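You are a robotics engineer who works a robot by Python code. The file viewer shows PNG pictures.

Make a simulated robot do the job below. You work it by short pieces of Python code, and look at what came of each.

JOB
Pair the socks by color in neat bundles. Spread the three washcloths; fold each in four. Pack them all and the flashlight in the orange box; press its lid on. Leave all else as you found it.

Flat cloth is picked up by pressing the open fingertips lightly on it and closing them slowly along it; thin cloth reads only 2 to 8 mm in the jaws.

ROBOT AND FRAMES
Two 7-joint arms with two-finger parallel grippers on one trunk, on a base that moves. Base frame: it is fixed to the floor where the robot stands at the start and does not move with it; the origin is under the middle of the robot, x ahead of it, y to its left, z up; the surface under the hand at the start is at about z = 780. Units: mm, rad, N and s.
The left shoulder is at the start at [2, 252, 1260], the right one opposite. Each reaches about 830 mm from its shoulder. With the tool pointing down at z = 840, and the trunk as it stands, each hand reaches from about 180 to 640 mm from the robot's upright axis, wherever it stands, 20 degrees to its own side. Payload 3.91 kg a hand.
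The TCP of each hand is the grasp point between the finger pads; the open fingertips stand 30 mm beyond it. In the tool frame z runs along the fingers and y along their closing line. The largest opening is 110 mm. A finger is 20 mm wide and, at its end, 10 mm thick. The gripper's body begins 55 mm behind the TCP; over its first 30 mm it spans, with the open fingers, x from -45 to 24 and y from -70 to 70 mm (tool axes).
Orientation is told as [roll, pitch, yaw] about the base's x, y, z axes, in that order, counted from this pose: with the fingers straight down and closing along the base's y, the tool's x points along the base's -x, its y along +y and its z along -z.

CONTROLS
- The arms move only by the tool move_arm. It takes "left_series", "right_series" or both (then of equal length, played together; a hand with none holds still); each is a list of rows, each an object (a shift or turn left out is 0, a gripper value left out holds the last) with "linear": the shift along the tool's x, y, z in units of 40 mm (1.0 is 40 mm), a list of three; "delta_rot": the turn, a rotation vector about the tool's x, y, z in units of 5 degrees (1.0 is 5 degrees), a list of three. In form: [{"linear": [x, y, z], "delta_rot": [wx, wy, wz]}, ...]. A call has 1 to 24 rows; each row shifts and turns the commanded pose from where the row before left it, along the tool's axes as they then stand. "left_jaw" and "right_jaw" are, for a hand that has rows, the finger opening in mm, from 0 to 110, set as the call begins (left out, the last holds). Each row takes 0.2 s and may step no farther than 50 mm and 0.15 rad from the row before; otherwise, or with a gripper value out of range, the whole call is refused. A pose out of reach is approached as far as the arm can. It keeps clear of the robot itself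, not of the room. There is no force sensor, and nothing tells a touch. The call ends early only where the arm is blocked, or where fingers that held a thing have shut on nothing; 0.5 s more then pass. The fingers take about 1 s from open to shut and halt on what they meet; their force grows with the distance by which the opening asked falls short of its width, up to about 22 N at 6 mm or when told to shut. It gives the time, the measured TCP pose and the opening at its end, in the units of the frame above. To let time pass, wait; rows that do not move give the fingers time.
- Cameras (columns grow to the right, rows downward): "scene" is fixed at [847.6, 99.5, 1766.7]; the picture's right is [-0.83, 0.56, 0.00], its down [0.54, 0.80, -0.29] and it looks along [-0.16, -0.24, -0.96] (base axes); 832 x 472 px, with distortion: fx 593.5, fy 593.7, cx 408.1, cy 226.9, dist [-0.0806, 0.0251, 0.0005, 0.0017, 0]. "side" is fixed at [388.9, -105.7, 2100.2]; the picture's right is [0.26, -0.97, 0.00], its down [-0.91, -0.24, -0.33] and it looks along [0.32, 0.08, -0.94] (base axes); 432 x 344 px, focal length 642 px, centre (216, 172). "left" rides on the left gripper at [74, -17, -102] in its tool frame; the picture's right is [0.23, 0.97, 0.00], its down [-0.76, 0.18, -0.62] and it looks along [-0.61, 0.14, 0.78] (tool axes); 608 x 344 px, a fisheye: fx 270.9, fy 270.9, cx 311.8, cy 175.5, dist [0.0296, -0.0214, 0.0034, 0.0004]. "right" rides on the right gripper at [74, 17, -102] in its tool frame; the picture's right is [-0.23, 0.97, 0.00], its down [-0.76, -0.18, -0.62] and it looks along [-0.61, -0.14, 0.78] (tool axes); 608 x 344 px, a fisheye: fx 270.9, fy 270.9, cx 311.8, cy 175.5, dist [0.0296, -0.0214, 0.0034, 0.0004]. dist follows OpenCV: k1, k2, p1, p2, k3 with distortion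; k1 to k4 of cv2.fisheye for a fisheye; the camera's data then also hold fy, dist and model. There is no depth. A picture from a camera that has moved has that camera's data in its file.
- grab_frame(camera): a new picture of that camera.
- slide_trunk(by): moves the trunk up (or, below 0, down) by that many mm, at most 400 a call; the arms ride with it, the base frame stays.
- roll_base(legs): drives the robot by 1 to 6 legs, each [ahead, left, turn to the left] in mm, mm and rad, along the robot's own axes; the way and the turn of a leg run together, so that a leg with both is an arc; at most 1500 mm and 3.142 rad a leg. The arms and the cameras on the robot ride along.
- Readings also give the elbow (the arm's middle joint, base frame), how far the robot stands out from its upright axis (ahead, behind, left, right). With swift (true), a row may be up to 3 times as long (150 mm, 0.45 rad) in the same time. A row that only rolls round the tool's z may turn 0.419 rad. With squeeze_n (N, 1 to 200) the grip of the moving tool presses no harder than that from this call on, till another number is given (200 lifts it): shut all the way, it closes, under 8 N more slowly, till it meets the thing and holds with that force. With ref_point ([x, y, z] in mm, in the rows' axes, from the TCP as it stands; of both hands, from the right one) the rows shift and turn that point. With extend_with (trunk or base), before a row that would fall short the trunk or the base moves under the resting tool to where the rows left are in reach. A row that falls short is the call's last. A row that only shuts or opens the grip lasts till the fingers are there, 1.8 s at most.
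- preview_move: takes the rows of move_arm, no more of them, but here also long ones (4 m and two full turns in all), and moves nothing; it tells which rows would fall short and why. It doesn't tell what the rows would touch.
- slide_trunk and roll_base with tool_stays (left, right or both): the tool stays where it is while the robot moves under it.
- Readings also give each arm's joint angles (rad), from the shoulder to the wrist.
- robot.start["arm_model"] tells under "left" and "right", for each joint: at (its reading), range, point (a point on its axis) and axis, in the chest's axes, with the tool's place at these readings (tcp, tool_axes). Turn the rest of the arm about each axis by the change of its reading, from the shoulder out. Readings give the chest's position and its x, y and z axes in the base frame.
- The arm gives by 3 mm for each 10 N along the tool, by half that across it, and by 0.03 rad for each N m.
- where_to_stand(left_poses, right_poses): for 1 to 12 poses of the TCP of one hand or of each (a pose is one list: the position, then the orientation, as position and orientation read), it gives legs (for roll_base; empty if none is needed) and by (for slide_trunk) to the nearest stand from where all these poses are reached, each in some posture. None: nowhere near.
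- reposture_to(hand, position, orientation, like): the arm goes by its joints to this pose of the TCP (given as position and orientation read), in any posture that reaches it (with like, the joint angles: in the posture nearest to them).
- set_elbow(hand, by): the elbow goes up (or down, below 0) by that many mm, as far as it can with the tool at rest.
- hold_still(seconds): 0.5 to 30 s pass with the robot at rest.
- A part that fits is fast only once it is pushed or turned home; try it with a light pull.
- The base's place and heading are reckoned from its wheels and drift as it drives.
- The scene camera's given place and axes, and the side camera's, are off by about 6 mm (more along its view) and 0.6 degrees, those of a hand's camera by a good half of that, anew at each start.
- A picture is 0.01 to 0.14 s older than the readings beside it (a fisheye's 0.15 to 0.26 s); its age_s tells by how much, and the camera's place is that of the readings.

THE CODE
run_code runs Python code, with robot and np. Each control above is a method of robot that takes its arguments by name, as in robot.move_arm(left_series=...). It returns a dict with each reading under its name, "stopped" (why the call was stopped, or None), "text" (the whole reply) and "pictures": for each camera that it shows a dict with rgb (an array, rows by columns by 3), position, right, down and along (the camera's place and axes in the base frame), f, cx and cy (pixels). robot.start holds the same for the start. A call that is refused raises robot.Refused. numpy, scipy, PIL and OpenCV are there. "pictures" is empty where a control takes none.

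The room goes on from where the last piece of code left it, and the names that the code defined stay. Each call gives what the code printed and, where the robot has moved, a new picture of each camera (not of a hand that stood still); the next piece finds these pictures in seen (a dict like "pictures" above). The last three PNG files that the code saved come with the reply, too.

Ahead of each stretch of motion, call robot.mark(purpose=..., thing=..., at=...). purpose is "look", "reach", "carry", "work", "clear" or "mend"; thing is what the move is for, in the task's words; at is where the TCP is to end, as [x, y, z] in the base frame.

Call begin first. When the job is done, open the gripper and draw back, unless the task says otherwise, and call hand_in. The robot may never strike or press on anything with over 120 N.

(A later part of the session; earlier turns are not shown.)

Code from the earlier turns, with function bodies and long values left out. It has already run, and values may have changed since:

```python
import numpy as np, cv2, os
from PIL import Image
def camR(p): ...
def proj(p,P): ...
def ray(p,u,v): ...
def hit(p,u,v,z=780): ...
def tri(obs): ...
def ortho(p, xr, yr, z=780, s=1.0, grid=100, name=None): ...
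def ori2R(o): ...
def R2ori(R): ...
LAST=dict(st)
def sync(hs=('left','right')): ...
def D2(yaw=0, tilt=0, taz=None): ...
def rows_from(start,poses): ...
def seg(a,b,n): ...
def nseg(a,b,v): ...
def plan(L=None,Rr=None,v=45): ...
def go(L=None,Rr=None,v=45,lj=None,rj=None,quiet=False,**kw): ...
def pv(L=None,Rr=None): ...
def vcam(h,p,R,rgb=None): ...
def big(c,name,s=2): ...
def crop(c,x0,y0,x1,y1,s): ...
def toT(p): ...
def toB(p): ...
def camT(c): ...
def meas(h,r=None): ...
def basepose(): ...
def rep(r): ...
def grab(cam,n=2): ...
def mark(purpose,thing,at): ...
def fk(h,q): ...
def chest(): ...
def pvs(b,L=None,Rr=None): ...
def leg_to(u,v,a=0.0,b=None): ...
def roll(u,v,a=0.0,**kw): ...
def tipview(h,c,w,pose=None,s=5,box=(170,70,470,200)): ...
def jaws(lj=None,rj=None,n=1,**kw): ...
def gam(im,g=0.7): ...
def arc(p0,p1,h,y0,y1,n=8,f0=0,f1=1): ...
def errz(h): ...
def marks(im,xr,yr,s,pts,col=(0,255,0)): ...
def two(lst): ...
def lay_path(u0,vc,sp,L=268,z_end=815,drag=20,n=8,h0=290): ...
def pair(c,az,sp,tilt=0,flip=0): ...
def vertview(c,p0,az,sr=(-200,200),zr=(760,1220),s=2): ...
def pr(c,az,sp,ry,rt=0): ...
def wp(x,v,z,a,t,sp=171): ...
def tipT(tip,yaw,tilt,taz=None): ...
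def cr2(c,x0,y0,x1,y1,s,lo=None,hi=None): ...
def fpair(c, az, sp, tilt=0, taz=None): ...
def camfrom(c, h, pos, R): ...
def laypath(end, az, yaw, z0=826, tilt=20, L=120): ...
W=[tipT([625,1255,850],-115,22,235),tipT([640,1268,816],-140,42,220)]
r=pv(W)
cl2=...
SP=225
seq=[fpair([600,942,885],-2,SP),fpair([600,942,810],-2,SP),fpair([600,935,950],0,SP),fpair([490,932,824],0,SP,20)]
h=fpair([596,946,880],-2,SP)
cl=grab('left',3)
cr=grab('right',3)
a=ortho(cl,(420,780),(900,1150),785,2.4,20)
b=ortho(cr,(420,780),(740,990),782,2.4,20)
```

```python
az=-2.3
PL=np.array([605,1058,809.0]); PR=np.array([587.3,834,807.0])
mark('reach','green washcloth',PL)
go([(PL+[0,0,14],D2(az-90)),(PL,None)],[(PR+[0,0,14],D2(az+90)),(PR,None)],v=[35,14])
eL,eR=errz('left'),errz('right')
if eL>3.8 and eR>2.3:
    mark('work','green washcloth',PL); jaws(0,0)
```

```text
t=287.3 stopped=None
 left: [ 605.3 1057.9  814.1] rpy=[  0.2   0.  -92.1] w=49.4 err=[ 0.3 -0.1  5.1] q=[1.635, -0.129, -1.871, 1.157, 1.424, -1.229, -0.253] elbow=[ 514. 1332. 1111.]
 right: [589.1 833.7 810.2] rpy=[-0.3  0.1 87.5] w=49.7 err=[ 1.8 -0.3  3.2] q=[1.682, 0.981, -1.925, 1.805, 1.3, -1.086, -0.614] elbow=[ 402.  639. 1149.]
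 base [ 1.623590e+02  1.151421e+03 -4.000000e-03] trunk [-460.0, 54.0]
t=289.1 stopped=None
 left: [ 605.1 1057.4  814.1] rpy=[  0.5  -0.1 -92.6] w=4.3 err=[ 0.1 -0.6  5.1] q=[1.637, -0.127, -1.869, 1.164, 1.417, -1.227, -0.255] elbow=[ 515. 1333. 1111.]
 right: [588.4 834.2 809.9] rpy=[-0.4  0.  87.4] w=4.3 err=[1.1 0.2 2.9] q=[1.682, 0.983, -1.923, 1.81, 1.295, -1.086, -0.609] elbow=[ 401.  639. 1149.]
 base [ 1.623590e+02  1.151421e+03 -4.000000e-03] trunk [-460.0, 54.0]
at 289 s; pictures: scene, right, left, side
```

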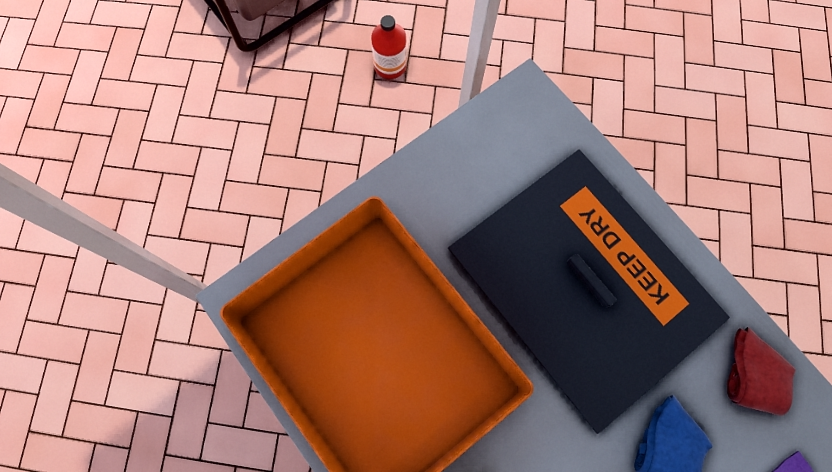

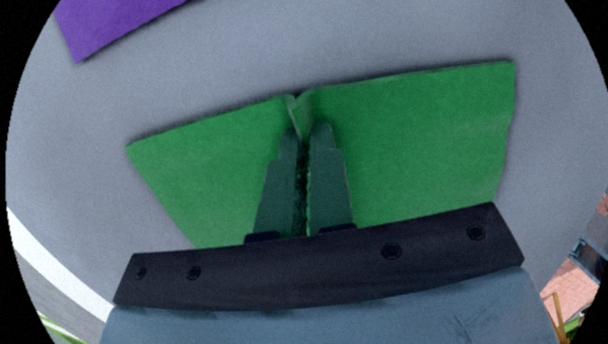

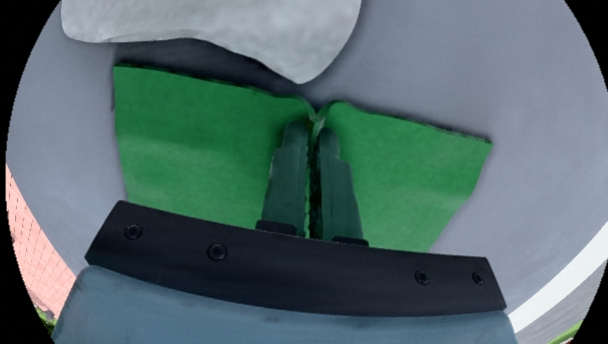

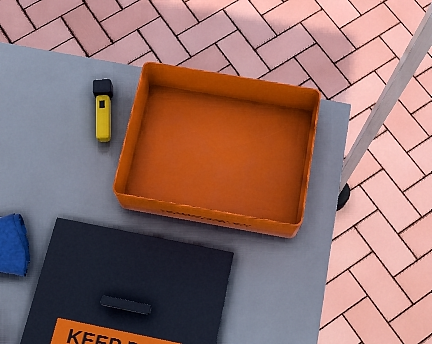

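```python
c0=(PL+PR)/2; SP=220.5; VC=926
seq=[fpair([c0[0],c0[1]-6,850],-2.4,SP),fpair([c0[0]+2,c0[1]-14,900],-2,SP),fpair([604,VC,950],0,SP)]
mark('work','green washcloth',seq[-1][0][0])
go(*two(seq),v=26)
cl=grab('left',2); cr=grab('right',2)
Image.fromarray(np.hstack([cr2(cl,230,10,390,160,4.5),cr2(cr,230,10,390,160,4.5)])).save('o.png')
```

```text
t=290.7 stopped=None
 left: [ 608.  1039.2  954. ] rpy=[  0.2   0.  -90.2] w=4.3 err=[-0.   0.4  2.5] q=[1.859, -0.12, -1.709, 1.283, 1.564, -1.431, -0.166] elbow=[ 528. 1334. 1187.]
 right: [601.5 813.2 950. ] rpy=[-0.2  0.  89.7] w=4.3 err=[ 1.5 -0.1  1.5] q=[1.913, 1.115, -1.784, 1.93, 1.501, -1.379, -0.747] elbow=[ 373.  614. 1200.]
 base [ 1.623590e+02  1.151421e+03 -4.000000e-03] trunk [-460.0, 54.0]
at 291 s; pictures: scene, right, left, side, o.png
```

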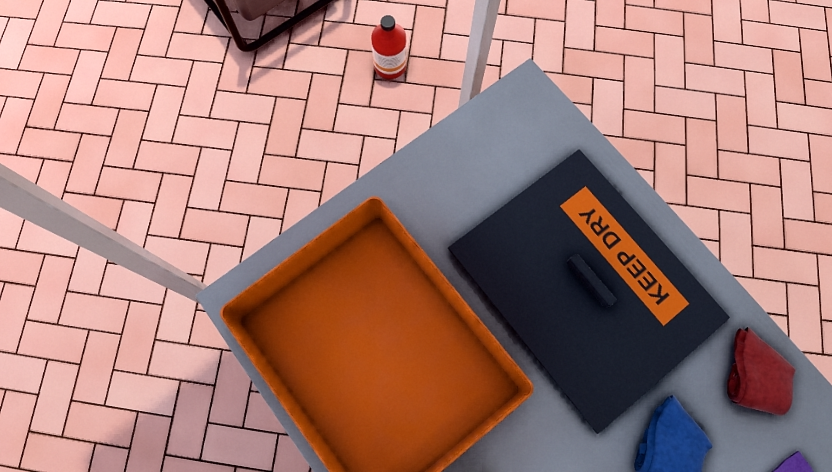

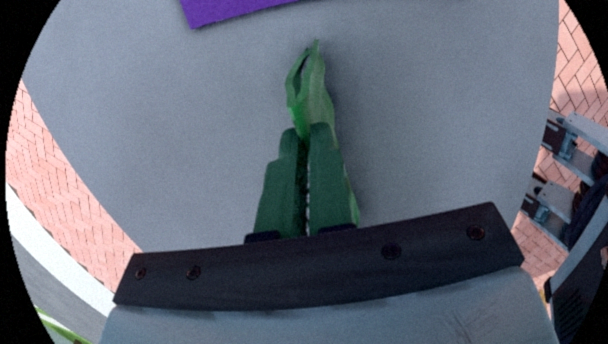

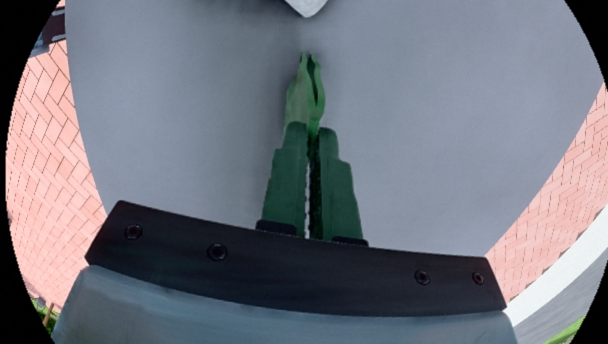

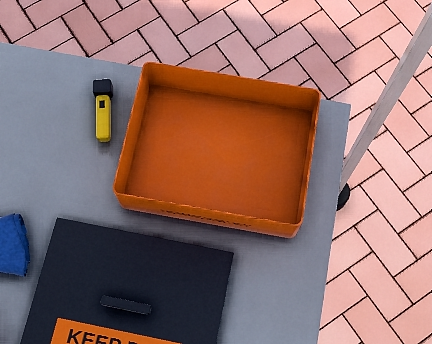

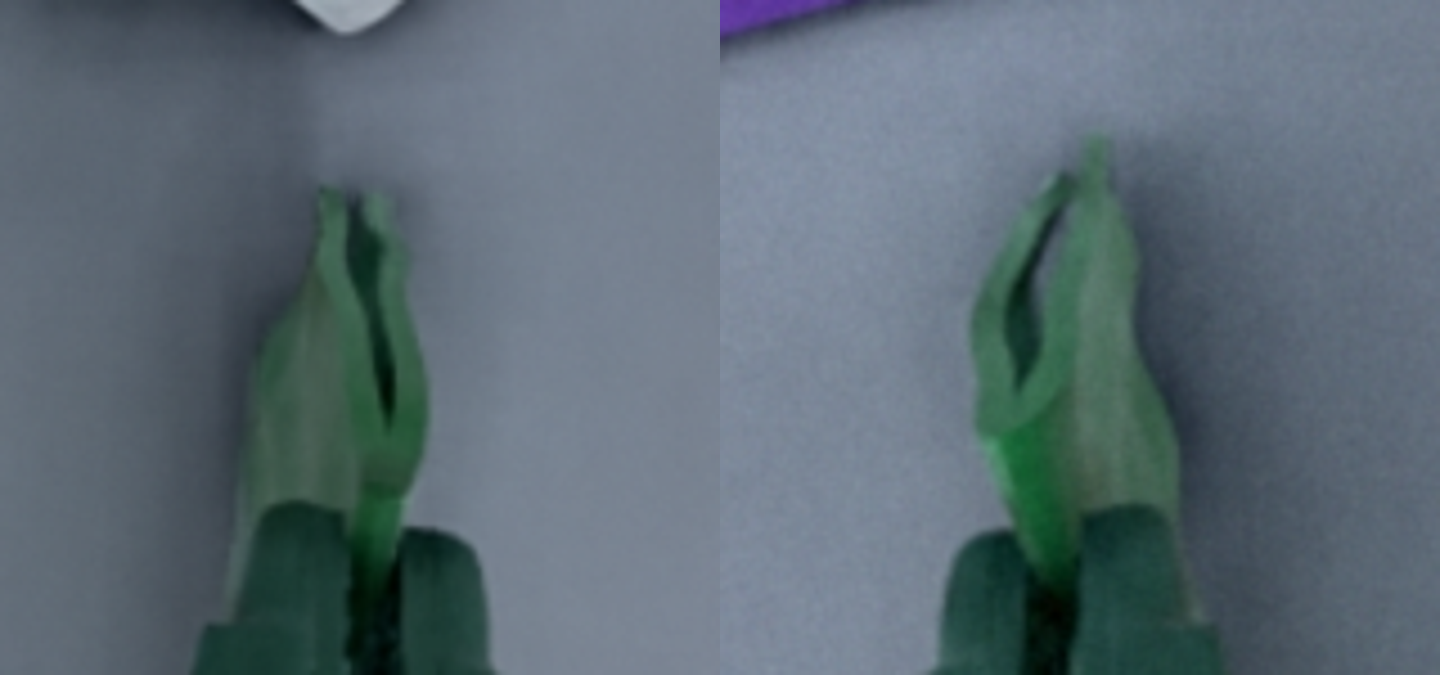

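```python
def lay1(u0,VC,SP,t=22):
    return [fpair([u0+112,VC,936],0,SP),fpair([u0+94,VC,917],0,SP,0.1*t),fpair([u0+69,VC,896],0,SP,0.3*t),fpair([u0+43,VC,872],0,SP,0.5*t),fpair([u0+19,VC,848],0,SP,0.75*t),fpair([u0,VC,824],0,SP,t)]
def rel1(u0,VC,SP,t=22):
    return [fpair([u0-1,VC,825],0,SP,t),fpair([u0-4,VC,827],0,SP,t),fpair([u0-6,VC,832],0,SP,t-2),fpair([u0-2,VC,860],0,SP,t*0.6)]
u0=488
L1,R1=two(lay1(u0,VC,SP)); L2,R2=two(rel1(u0,VC,SP))
L2+=[(np.array([520,1090,895.]),D2(-90)),(np.array([540,1150,905.]),D2(-90))]
R2+=[(np.array([515,870,885.]),D2(50)),(np.array([535,926,880.]),D2(0))]
r=pv(L1+L2,R1+R2)
if 'every row' in r['text']:
    mark('work','green washcloth',L1[-1][0]); r=go(L1,R1,v=22,quiet=True)
    if not r['stopped']:
        mark('reach','green washcloth',R2[-1][0]); go(L2,R2,v=40,lj=46,rj=50)
    cr=grab('right',4); ortho(cr,(420,680),(740,1110),786,3,20,'o.png')
```

```text
every row is in reach
t=298.6 stopped=None
 left: [ 540.6 1150.2  907.5] rpy=[  0.2  -0.2 -90.2] w=46.3 err=[0.6 0.2 2.5] q=[1.787, 0.236, -1.775, 1.84, 1.396, -1.379, 0.061] elbow=[ 529. 1452. 1161.]
 right: [536.3 925.7 880.6] rpy=[-0.2 -0.3 -0.1] w=49.9 err=[ 1.3 -0.3  0.6] q=[1.676, 0.923, -1.754, 2.138, 1.248, -1.346, 1.264] elbow=[ 418.  652. 1149.]
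 base [ 1.623590e+02  1.151421e+03 -4.000000e-03] trunk [-460.0, 54.0]
at 299 s; pictures: scene, right, left, side, o.png
```

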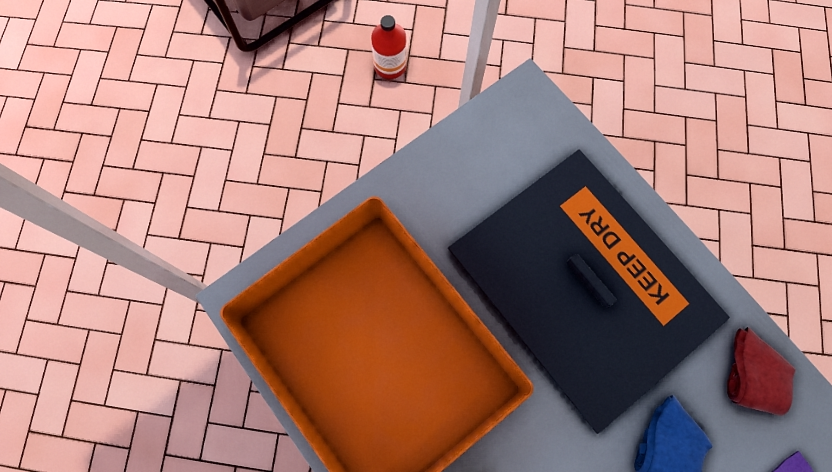

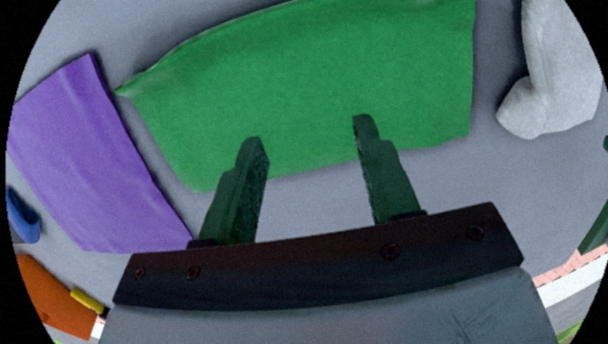

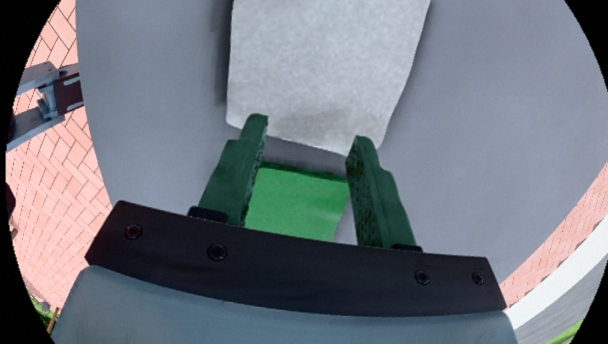

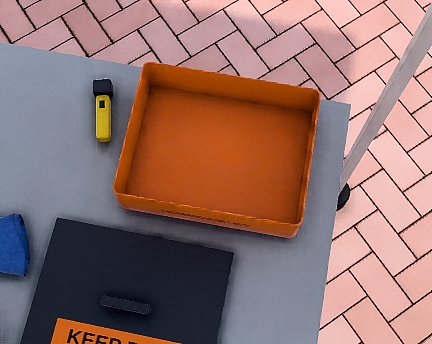

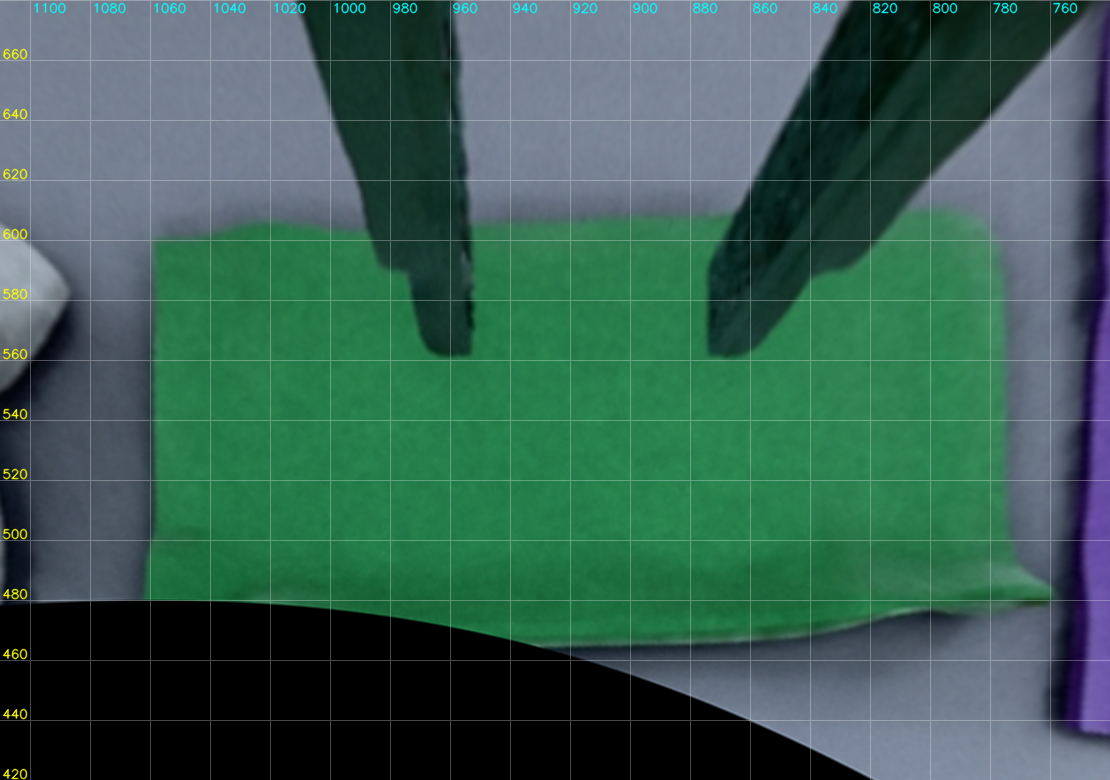

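```python
cr=grab('right',10)
im=cr['rgb'][50:215,100:260].astype(float); g=im[...,1]
im=np.clip((im-20)/(170-20),0,1)*255
Image.fromarray(cv2.resize(im.astype(np.uint8),None,fx=6,fy=6,interpolation=cv2.INTER_CUBIC)[::-1,::-1].copy()).save('r.png')
```

```text
at 299 s; pictures: r.png
```

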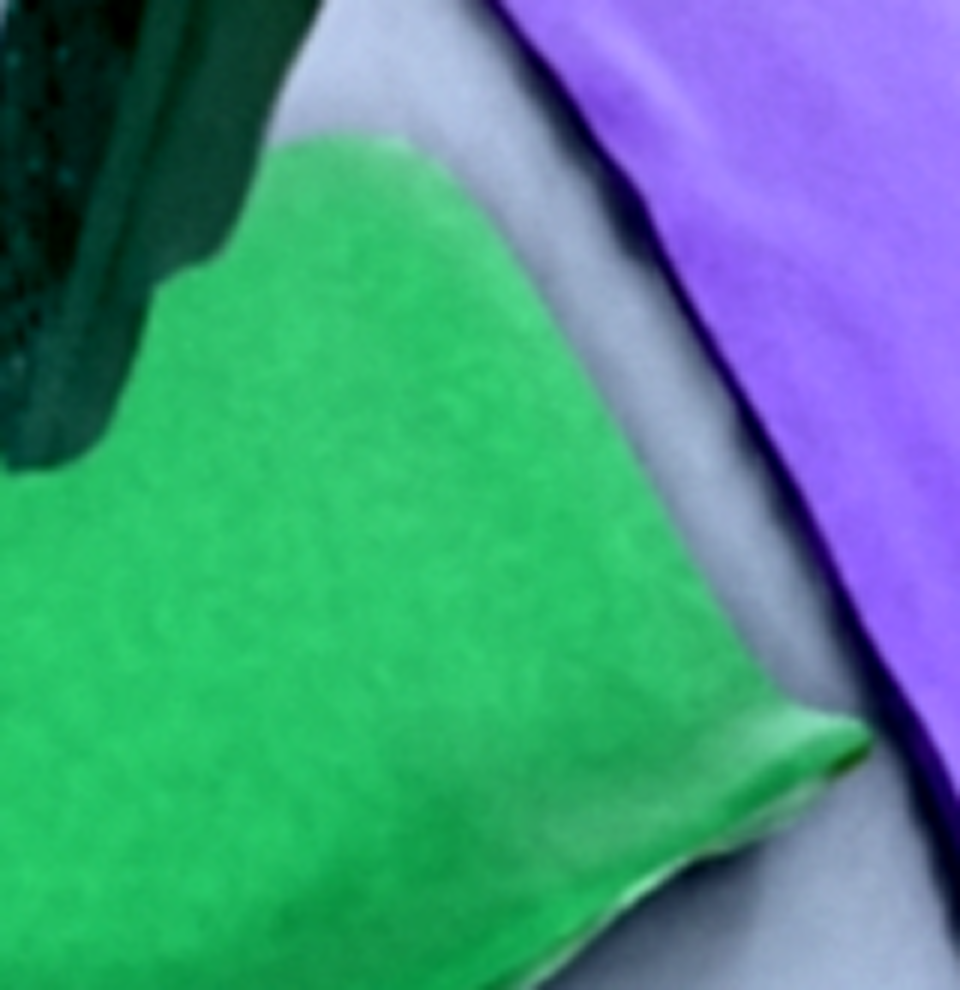

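```python
P2=np.array([538,927,810.3])
mark('reach','green washcloth',P2)
go(None,[(P2+[0,0,16],D2(1)),(P2,None)],v=[35,14])
if errz('right')>2.3:
    mark('work','green washcloth',P2); jaws(None,0)
cr=grab('right',3); big(cr,'r.png')
```

```text
t=299.7 stopped=None
 left: [ 540.1 1150.2  907.2] rpy=[  0.2  -0.2 -90.2] w=46.3 err=[0.1 0.2 2.2] q=[1.785, 0.236, -1.775, 1.84, 1.395, -1.377, 0.061] elbow=[ 530. 1452. 1160.]
 right: [539.5 927.1 814. ] rpy=[-0.2 -0.2  0.9] w=49.9 err=[1.5 0.1 3.7] q=[1.545, 0.866, -1.792, 2.009, 1.131, -1.243, 1.227] elbow=[ 421.  665. 1115.]
 base [ 1.623590e+02  1.151421e+03 -4.000000e-03] trunk [-460.0, 54.0]
t=301.1 stopped=None
 left: [ 540.3 1150.2  907.1] rpy=[  0.2  -0.2 -90.2] w=46.3 err=[0.3 0.2 2.1] q=[1.785, 0.236, -1.775, 1.84, 1.395, -1.377, 0.061] elbow=[ 530. 1452. 1160.]
 right: [539.9 926.3 813.8] rpy=[-0.  -0.4  1.3] w=11.0 err=[ 1.9 -0.7  3.5] q=[1.545, 0.871, -1.791, 2.011, 1.124, -1.239, 1.22] elbow=[ 420.  664. 1115.]
 base [ 1.623590e+02  1.151421e+03 -4.000000e-03] trunk [-460.0, 54.0]
at 301 s; pictures: scene, right, side, r.png
```

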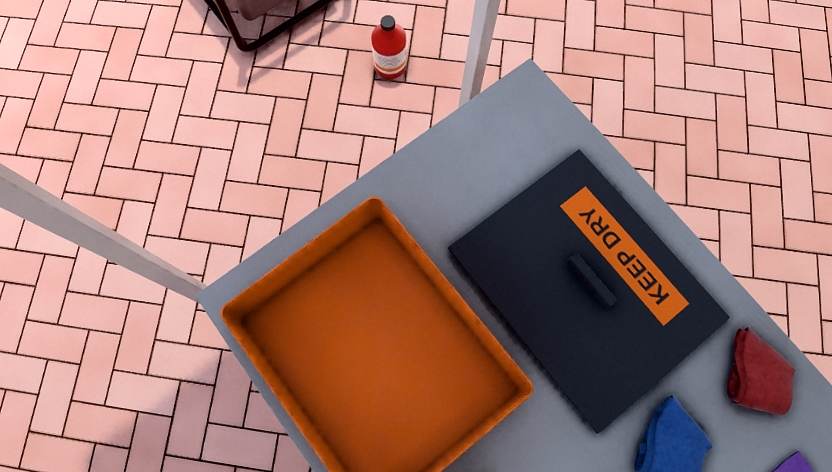

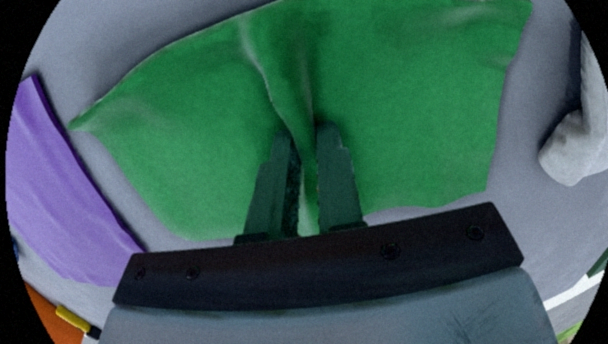

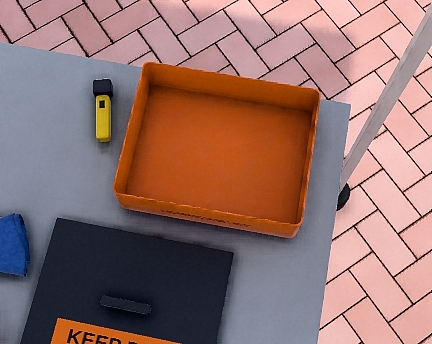

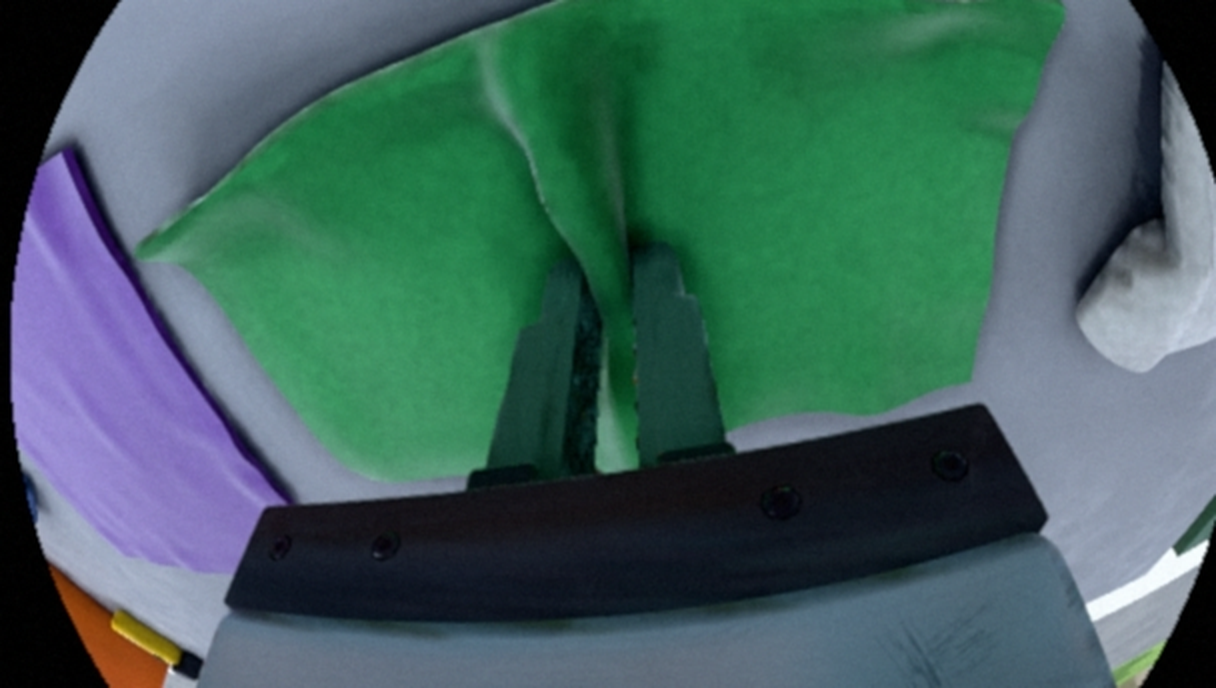

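```python
Rw=[(P2+[0,0,50],D2(1)),(P2+[0,2,100],D2(1)),(np.array([538,932,950.]),D2(0))]
mark('work','green washcloth',Rw[-1][0])
go(None,Rw,v=22)
cr=grab('right',2); big(cr,'r.png')
```

```text
t=303.2 stopped=None
 left: [ 540.6 1150.1  907. ] rpy=[  0.2  -0.1 -90.2] w=46.3 err=[0.6 0.1 2. ] q=[1.785, 0.236, -1.775, 1.84, 1.395, -1.377, 0.061] elbow=[ 530. 1452. 1160.]
 right: [539.  931.9 951.7] rpy=[-0.  -0.1 -0.1] w=10.8 err=[ 1.  -0.1  1.7] q=[1.799, 0.937, -1.665, 2.199, 1.415, -1.463, 1.271] elbow=[ 420.  649. 1179.]
 base [ 1.623590e+02  1.151421e+03 -4.000000e-03] trunk [-460.0, 54.0]
at 304 s; pictures: scene, right, side, r.png
```

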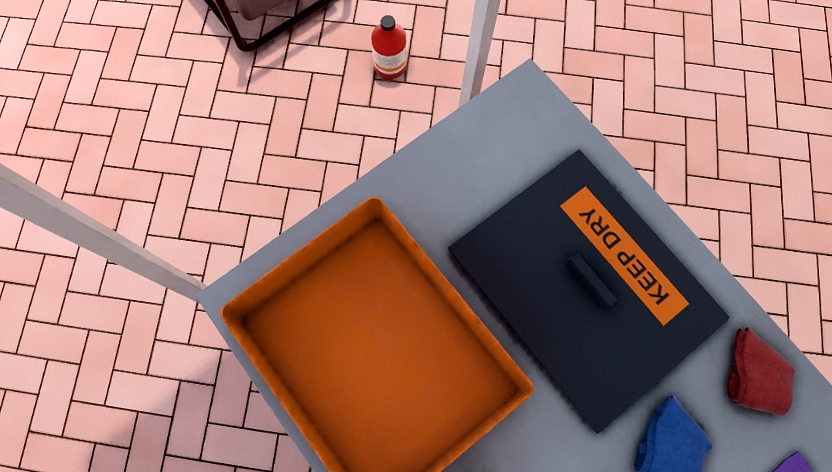

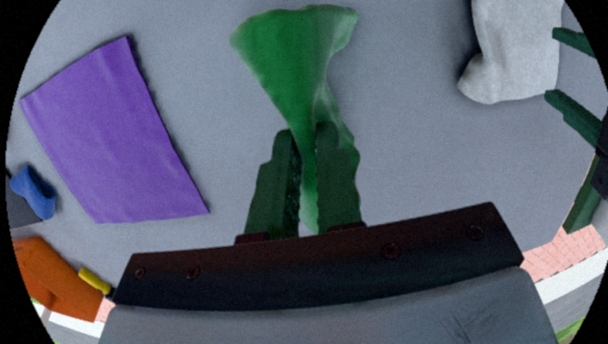

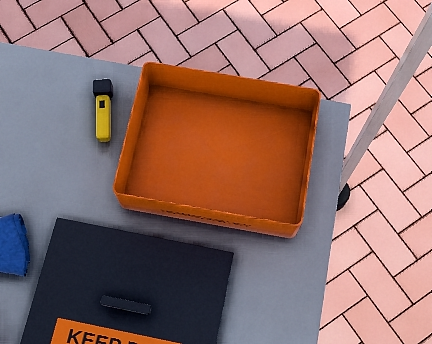

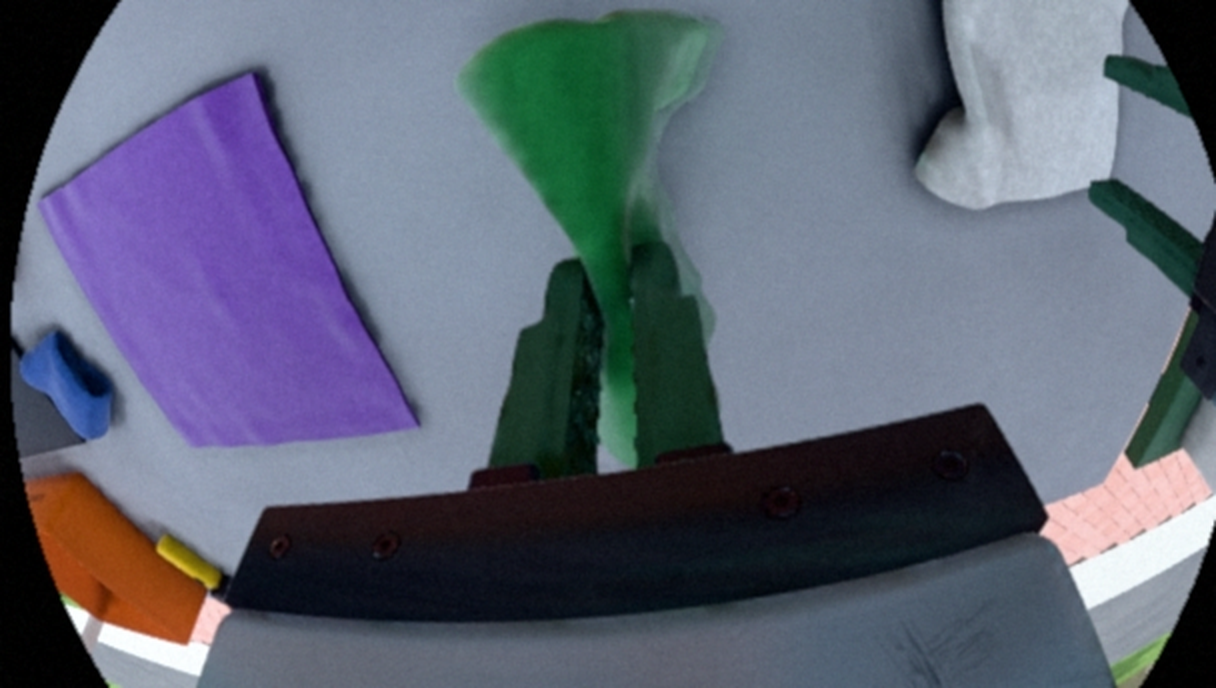

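```python
e=np.array([538,812,797.])
R1=laypath(e[:2],90,0,z0=827,tilt=28)
R2=[tipT(e+[0,-1,2],0,28,90),tipT(e+[0,-3,4],0,28,90),tipT(e+[0,-4,8],0,26,90),tipT(e+[0,-2,42],5,16,90),tipT(e+[5,10,75],40,4,90),(np.array([545,830,910.]),D2(75))]
r=pv(None,R1+R2)
if 'every row' in r['text']:
    mark('work','green washcloth',R1[-1][0]); r=go(None,R1,v=22)
    c_a=grab('right',2)
    if not r['stopped']:
        mark('clear','green washcloth',R2[-1][0]); go(None,R2,v=40,rj=50)
    cr=grab('right',4); ortho(cr,(420,680),(730,1010),795,3,20,'o.png'); big(c_a,'l.png')
```

```text
every row is in reach
t=308.6 stopped=None
 left: [ 540.6 1150.3  907.3] rpy=[  0.2  -0.2 -90.2] w=46.3 err=[0.6 0.3 2.3] q=[1.787, 0.236, -1.775, 1.84, 1.395, -1.377, 0.061] elbow=[ 530. 1452. 1160.]
 right: [539.1 797.  824.6] rpy=[27.9 -0.5 -0.1] w=10.8 err=[ 1.1 -0.9  1.1] q=[1.417, 1.309, -1.662, 1.815, 1.826, -0.852, 0.265] elbow=[ 301.  586. 1148.]
 base [ 1.623590e+02  1.151421e+03 -4.000000e-03] trunk [-460.0, 54.0]
t=311.8 stopped=None
 left: [ 540.6 1150.2  907.3] rpy=[  0.2  -0.2 -90.2] w=46.3 err=[0.6 0.2 2.3] q=[1.789, 0.236, -1.773, 1.841, 1.396, -1.381, 0.063] elbow=[ 530. 1453. 1160.]
 right: [546.3 830.1 911.7] rpy=[-0.2  0.  74.8] w=49.7 err=[1.3 0.1 1.7] q=[1.733, 1.189, -1.707, 2.121, 1.356, -1.353, -0.347] elbow=[ 350.  602. 1174.]
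 base [ 1.623590e+02  1.151421e+03 -4.000000e-03] trunk [-460.0, 54.0]
at 312 s; pictures: scene, right, side, o.png, l.png
```

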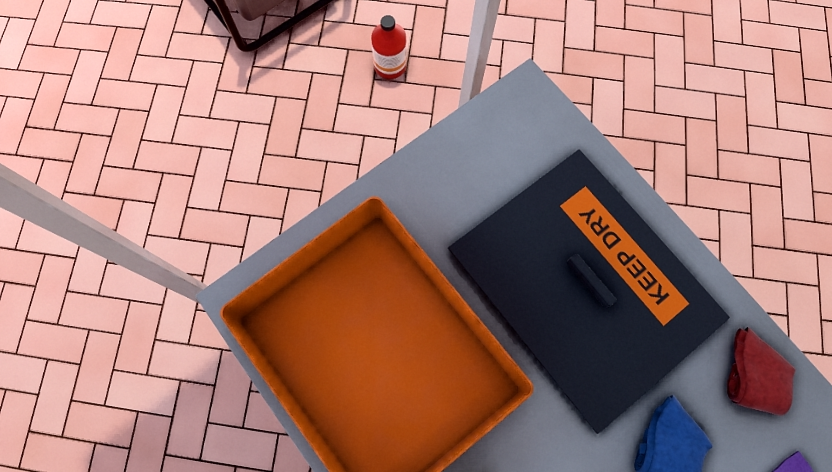

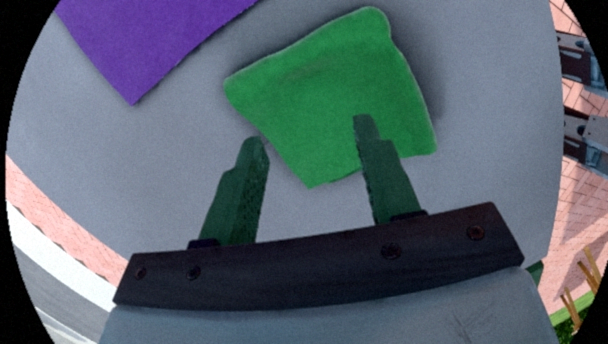

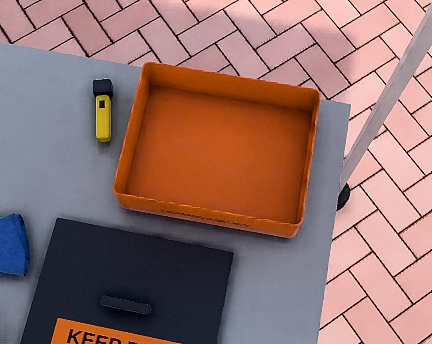

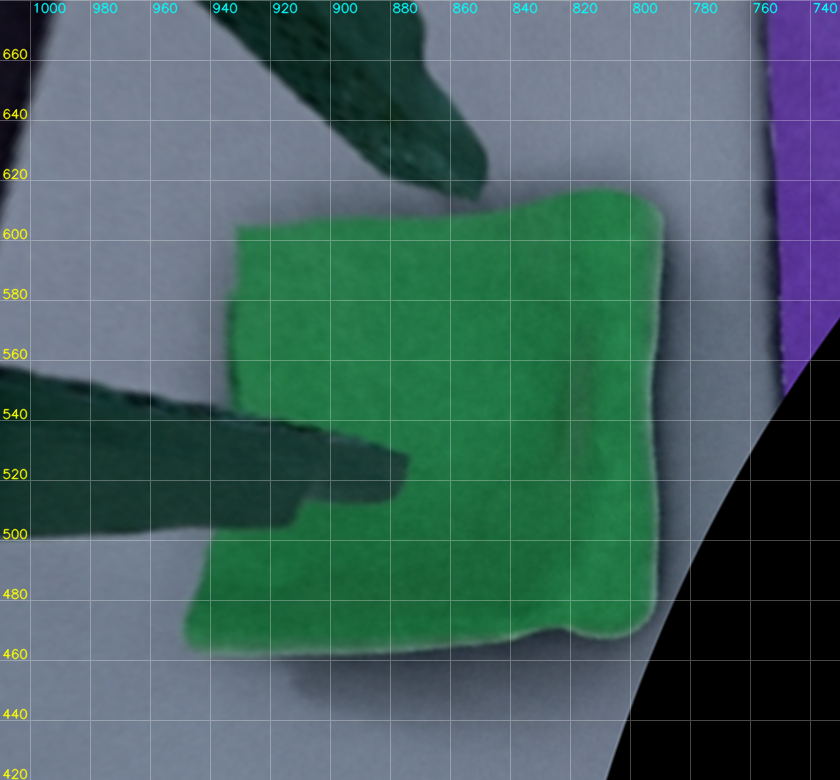

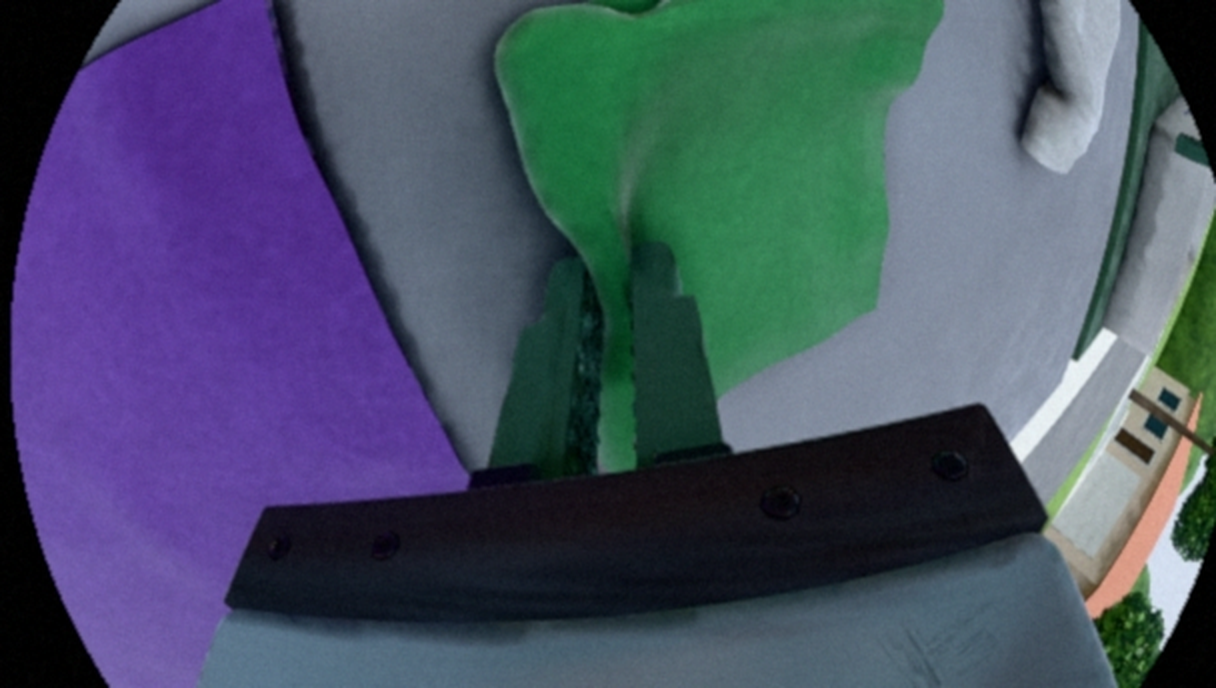

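```python
SP=225
seq=[fpair([574,610,880],-4,SP),fpair([574,610,810],-4,SP),fpair([604,610,950],0,SP),fpair([488,610,824],0,SP,22)]
pvs((162,705),*two(seq))
pvs((162,705),[(np.array([545,1130,900.]),D2(-180)),(np.array([545,1130,812.]),D2(-180))],[(np.array([540,815,900.]),D2(0)),(np.array([540,815,812.]),D2(0))])
mark('reach','purple washcloth',[540,705,907])
roll(162,705)
```

```text
every row is in reach
every row is in reach
leg [   0.53 -446.42    0.  ] took 4.300000000000011
t=316.1 stopped=None
 left: [541.2 713.6 906.8] rpy=[  0.2  -0.1 -90.1] w=46.3 err=[0. 0. 0.] q=[1.789, 0.236, -1.773, 1.841, 1.396, -1.381, 0.063] elbow=[ 530. 1016. 1160.]
 right: [548.  393.6 911.4] rpy=[-0.2  0.  75.1] w=49.7 err=[0. 0. 0.] q=[1.733, 1.187, -1.707, 2.121, 1.354, -1.354, -0.347] elbow=[ 352.  166. 1174.]
 base [1.62622e+02 7.17200e+02 2.00000e-03] trunk [-460.0, 55.0]
at 316 s; pictures: scene, right, left, side
```

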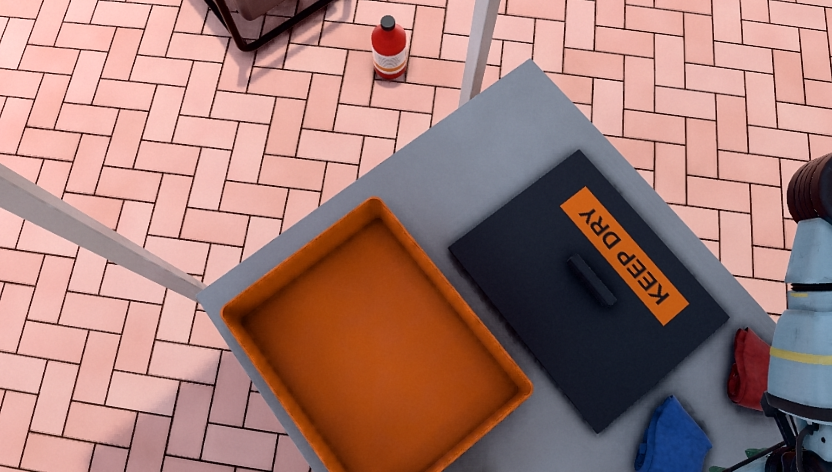

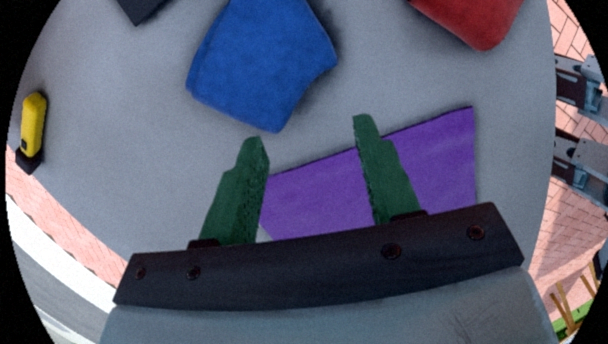

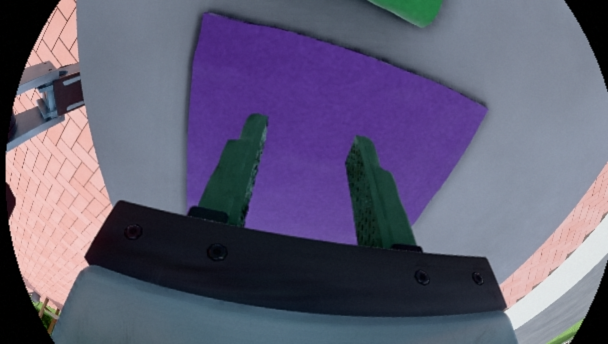

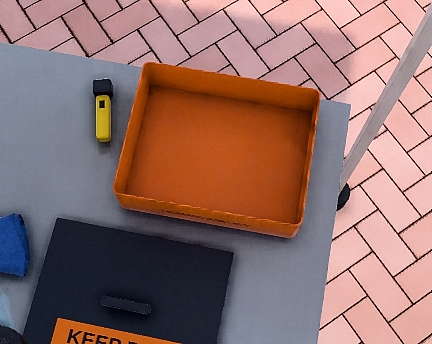

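```python
cl=grab('left',3); cr=grab('right',3); cr_socks=cr
a=ortho(cl,(400,760),(560,820),785,2.4,20); b=ortho(cr,(400,760),(320,580),782,2.4,20)
Image.fromarray(np.hstack([a,b])).save('o.png')
```

```text
at 316 s; pictures: o.png
```

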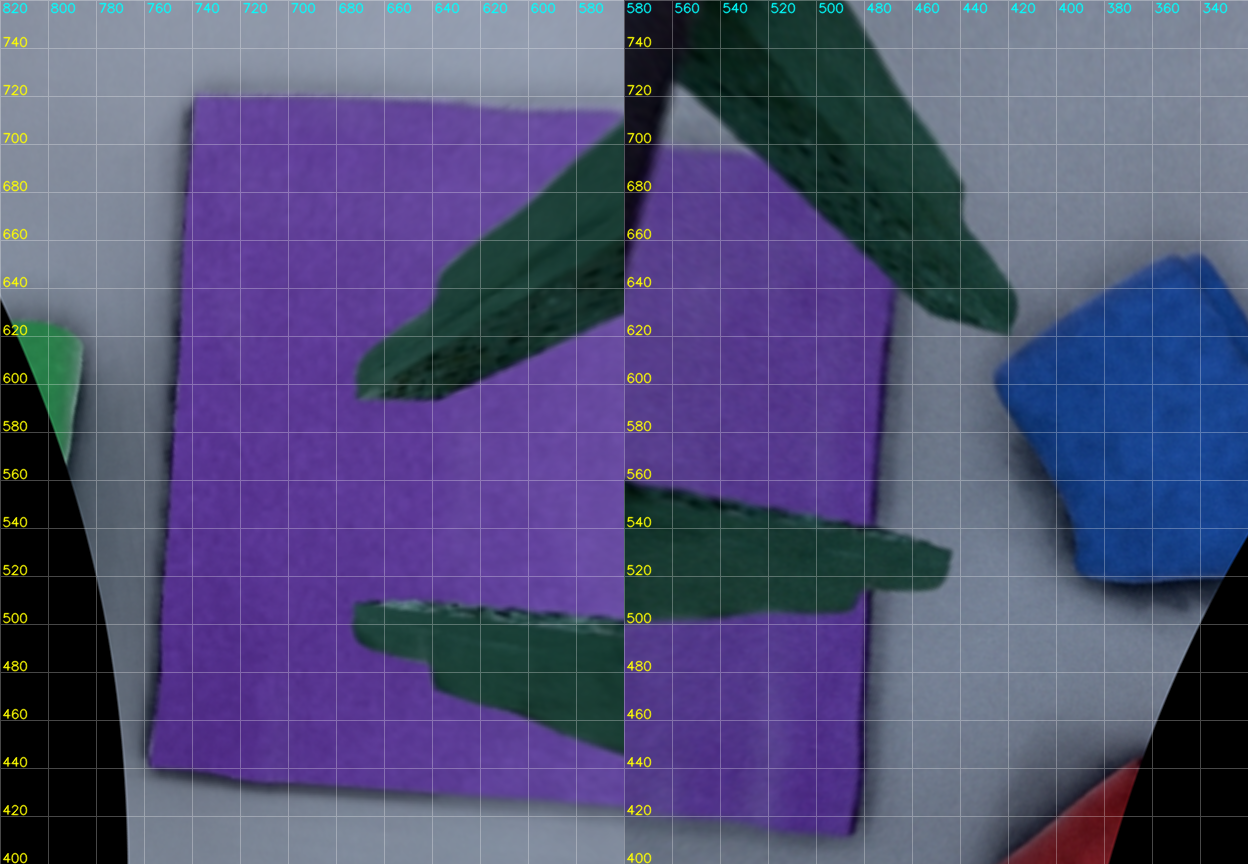

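```python
az=-4.2
PL=np.array([581,724.5,811.0]); PR=np.array([555.5,500,807.5])
mark('reach','purple washcloth',PL)
go([(PL+[-6,0,60],D2(az-90)),(PL+[0,0,14],D2(az-90)),(PL,None)],[(PR+[0,-12,62],D2(az+90)),(PR+[0,0,14],D2(az+90)),(PR,None)],v=[45,35,14],lj=50,rj=50)
cl=grab('left',3); cr=grab('right',3)
a=ortho(cl,(400,760),(600,820),785,2.4,20); b=ortho(cr,(400,760),(420,640),782,2.4,20)
Image.fromarray(np.hstack([a,b])).save('o.png')
```

```text
t=317.7 stopped=None
 left: [580.9 724.8 814.2] rpy=[  0.3   0.  -94.1] w=50.2 err=[-0.1  0.3  3.2] q=[1.635, 0.208, -1.855, 1.58, 1.29, -1.244, -0.187] elbow=[ 519. 1008. 1110.]
 right: [555.4 500.7 810.4] rpy=[-0.2  0.  86. ] w=49.7 err=[-0.1  0.7  2.9] q=[1.548, 0.819, -1.785, 1.946, 1.152, -1.236, -0.274] elbow=[ 433.  241. 1113.]
 base [1.62534e+02 7.17406e+02 2.00000e-03] trunk [-460.0, 55.0]
at 318 s; pictures: scene, right, left, side, o.png
```

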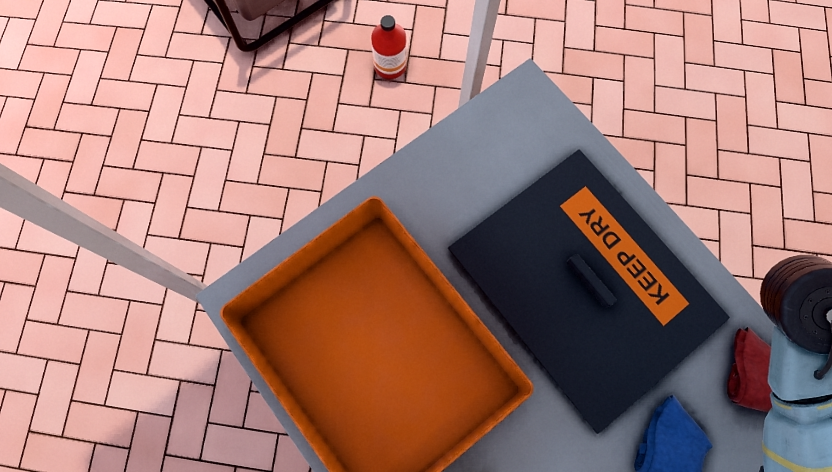

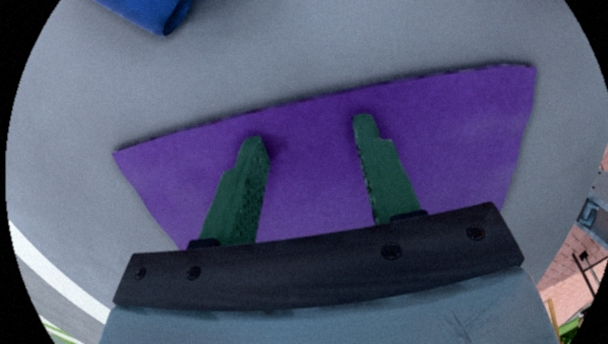

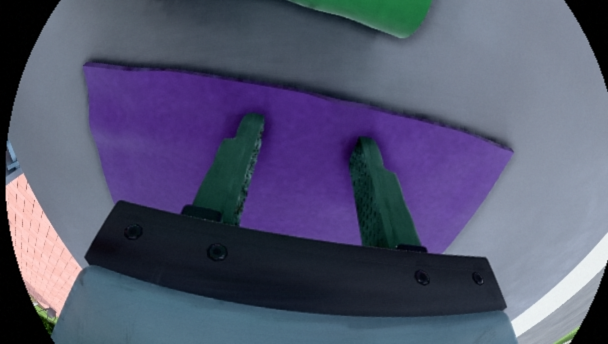

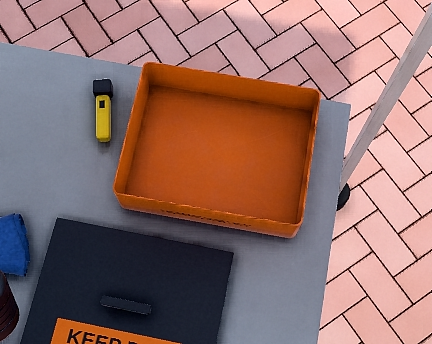

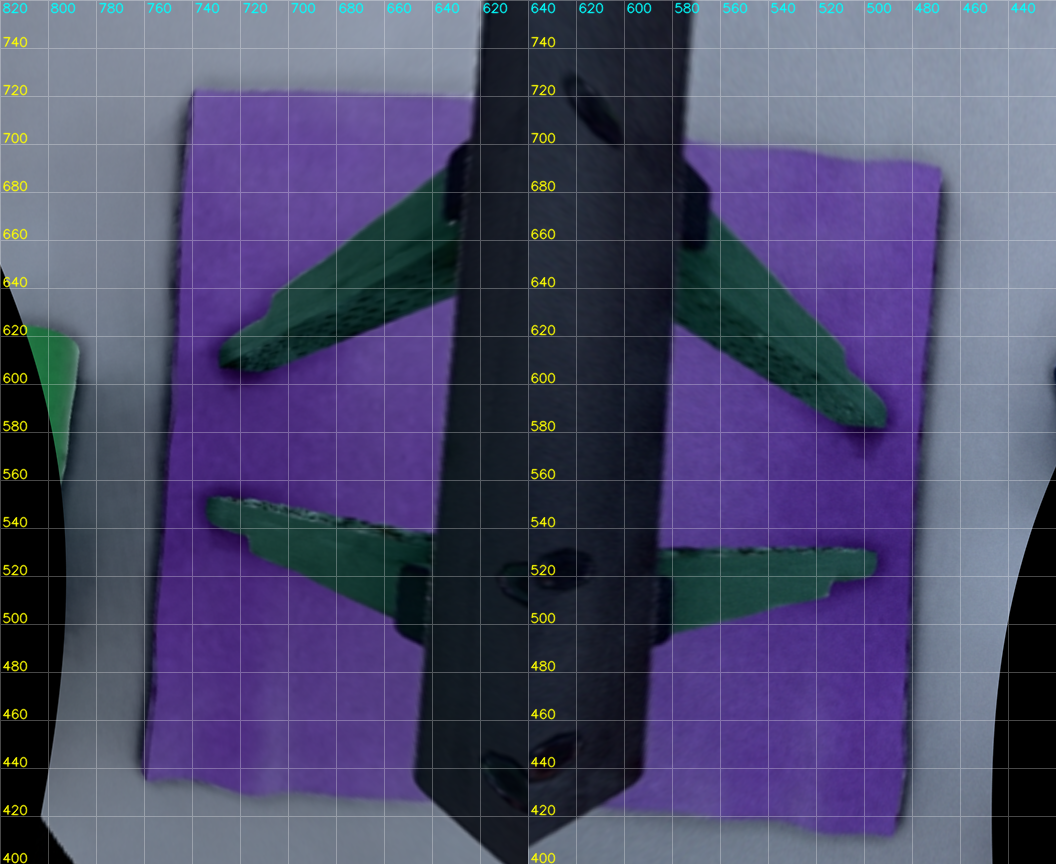

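```python
mark('work','purple washcloth',PL); r=jaws(0,0)
def W(h):
    return [v for k,v in LAST.items() if k.startswith(h) and ('open' in k or 'width' in k or 'jaw' in k)][0]
print(W('left'),W('right'))
c0=(PL+PR)/2; SP=221; VC=612
if W('left')>2.5 and W('right')>2.5:
    seq=[fpair([c0[0],c0[1],850],-4.4,SP),fpair([c0[0]+8,c0[1],903],-3,SP),fpair([c0[0]+20,VC,942],-1,SP),fpair([604,VC,950],0,SP)]
    mark('work','purple washcloth',seq[-1][0][0])
    go(*two(seq),v=26)
cl=grab('left',2); cr=grab('right',2)
Image.fromarray(np.hstack([cr2(cl,230,10,390,160,4.5),cr2(cr,230,10,390,160,4.5)])).save('o.png')
```

```text
t=319.4 stopped=None
 left: [580.9 723.4 815. ] rpy=[  0.2  -0.3 -94.1] w=5.8 err=[-0.1 -1.1  4. ] q=[1.635, 0.208, -1.85, 1.581, 1.292, -1.244, -0.187] elbow=[ 519. 1008. 1109.]
 right: [556.2 501.1 811.6] rpy=[-0.4 -0.1 85.8] w=7.7 err=[0.7 1.1 4.1] q=[1.548, 0.822, -1.782, 1.951, 1.147, -1.237, -0.267] elbow=[ 433.  240. 1113.]
 base [1.62634e+02 7.17400e+02 2.00000e-03] trunk [-460.0, 55.0]
5.8 7.7
t=321.5 stopped=None
 left: [607.5 725.2 951.6] rpy=[ -0.2  -0.1 -90.1] w=5.0 err=[-0.5  0.2  0.1] q=[1.862, 0.251, -1.7, 1.662, 1.52, -1.433, -0.157] elbow=[ 531. 1022. 1185.]
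 right: [599.9 499.2 949.1] rpy=[ 0.  0. 90.] w=5.3 err=[-0.1  0.2  0.6] q=[1.813, 0.843, -1.653, 1.974, 1.454, -1.457, -0.429] elbow=[ 445.  235. 1178.]
 base [1.62634e+02 7.17400e+02 2.00000e-03] trunk [-460.0, 55.0]
at 322 s; pictures: scene, right, left, side, o.png
```

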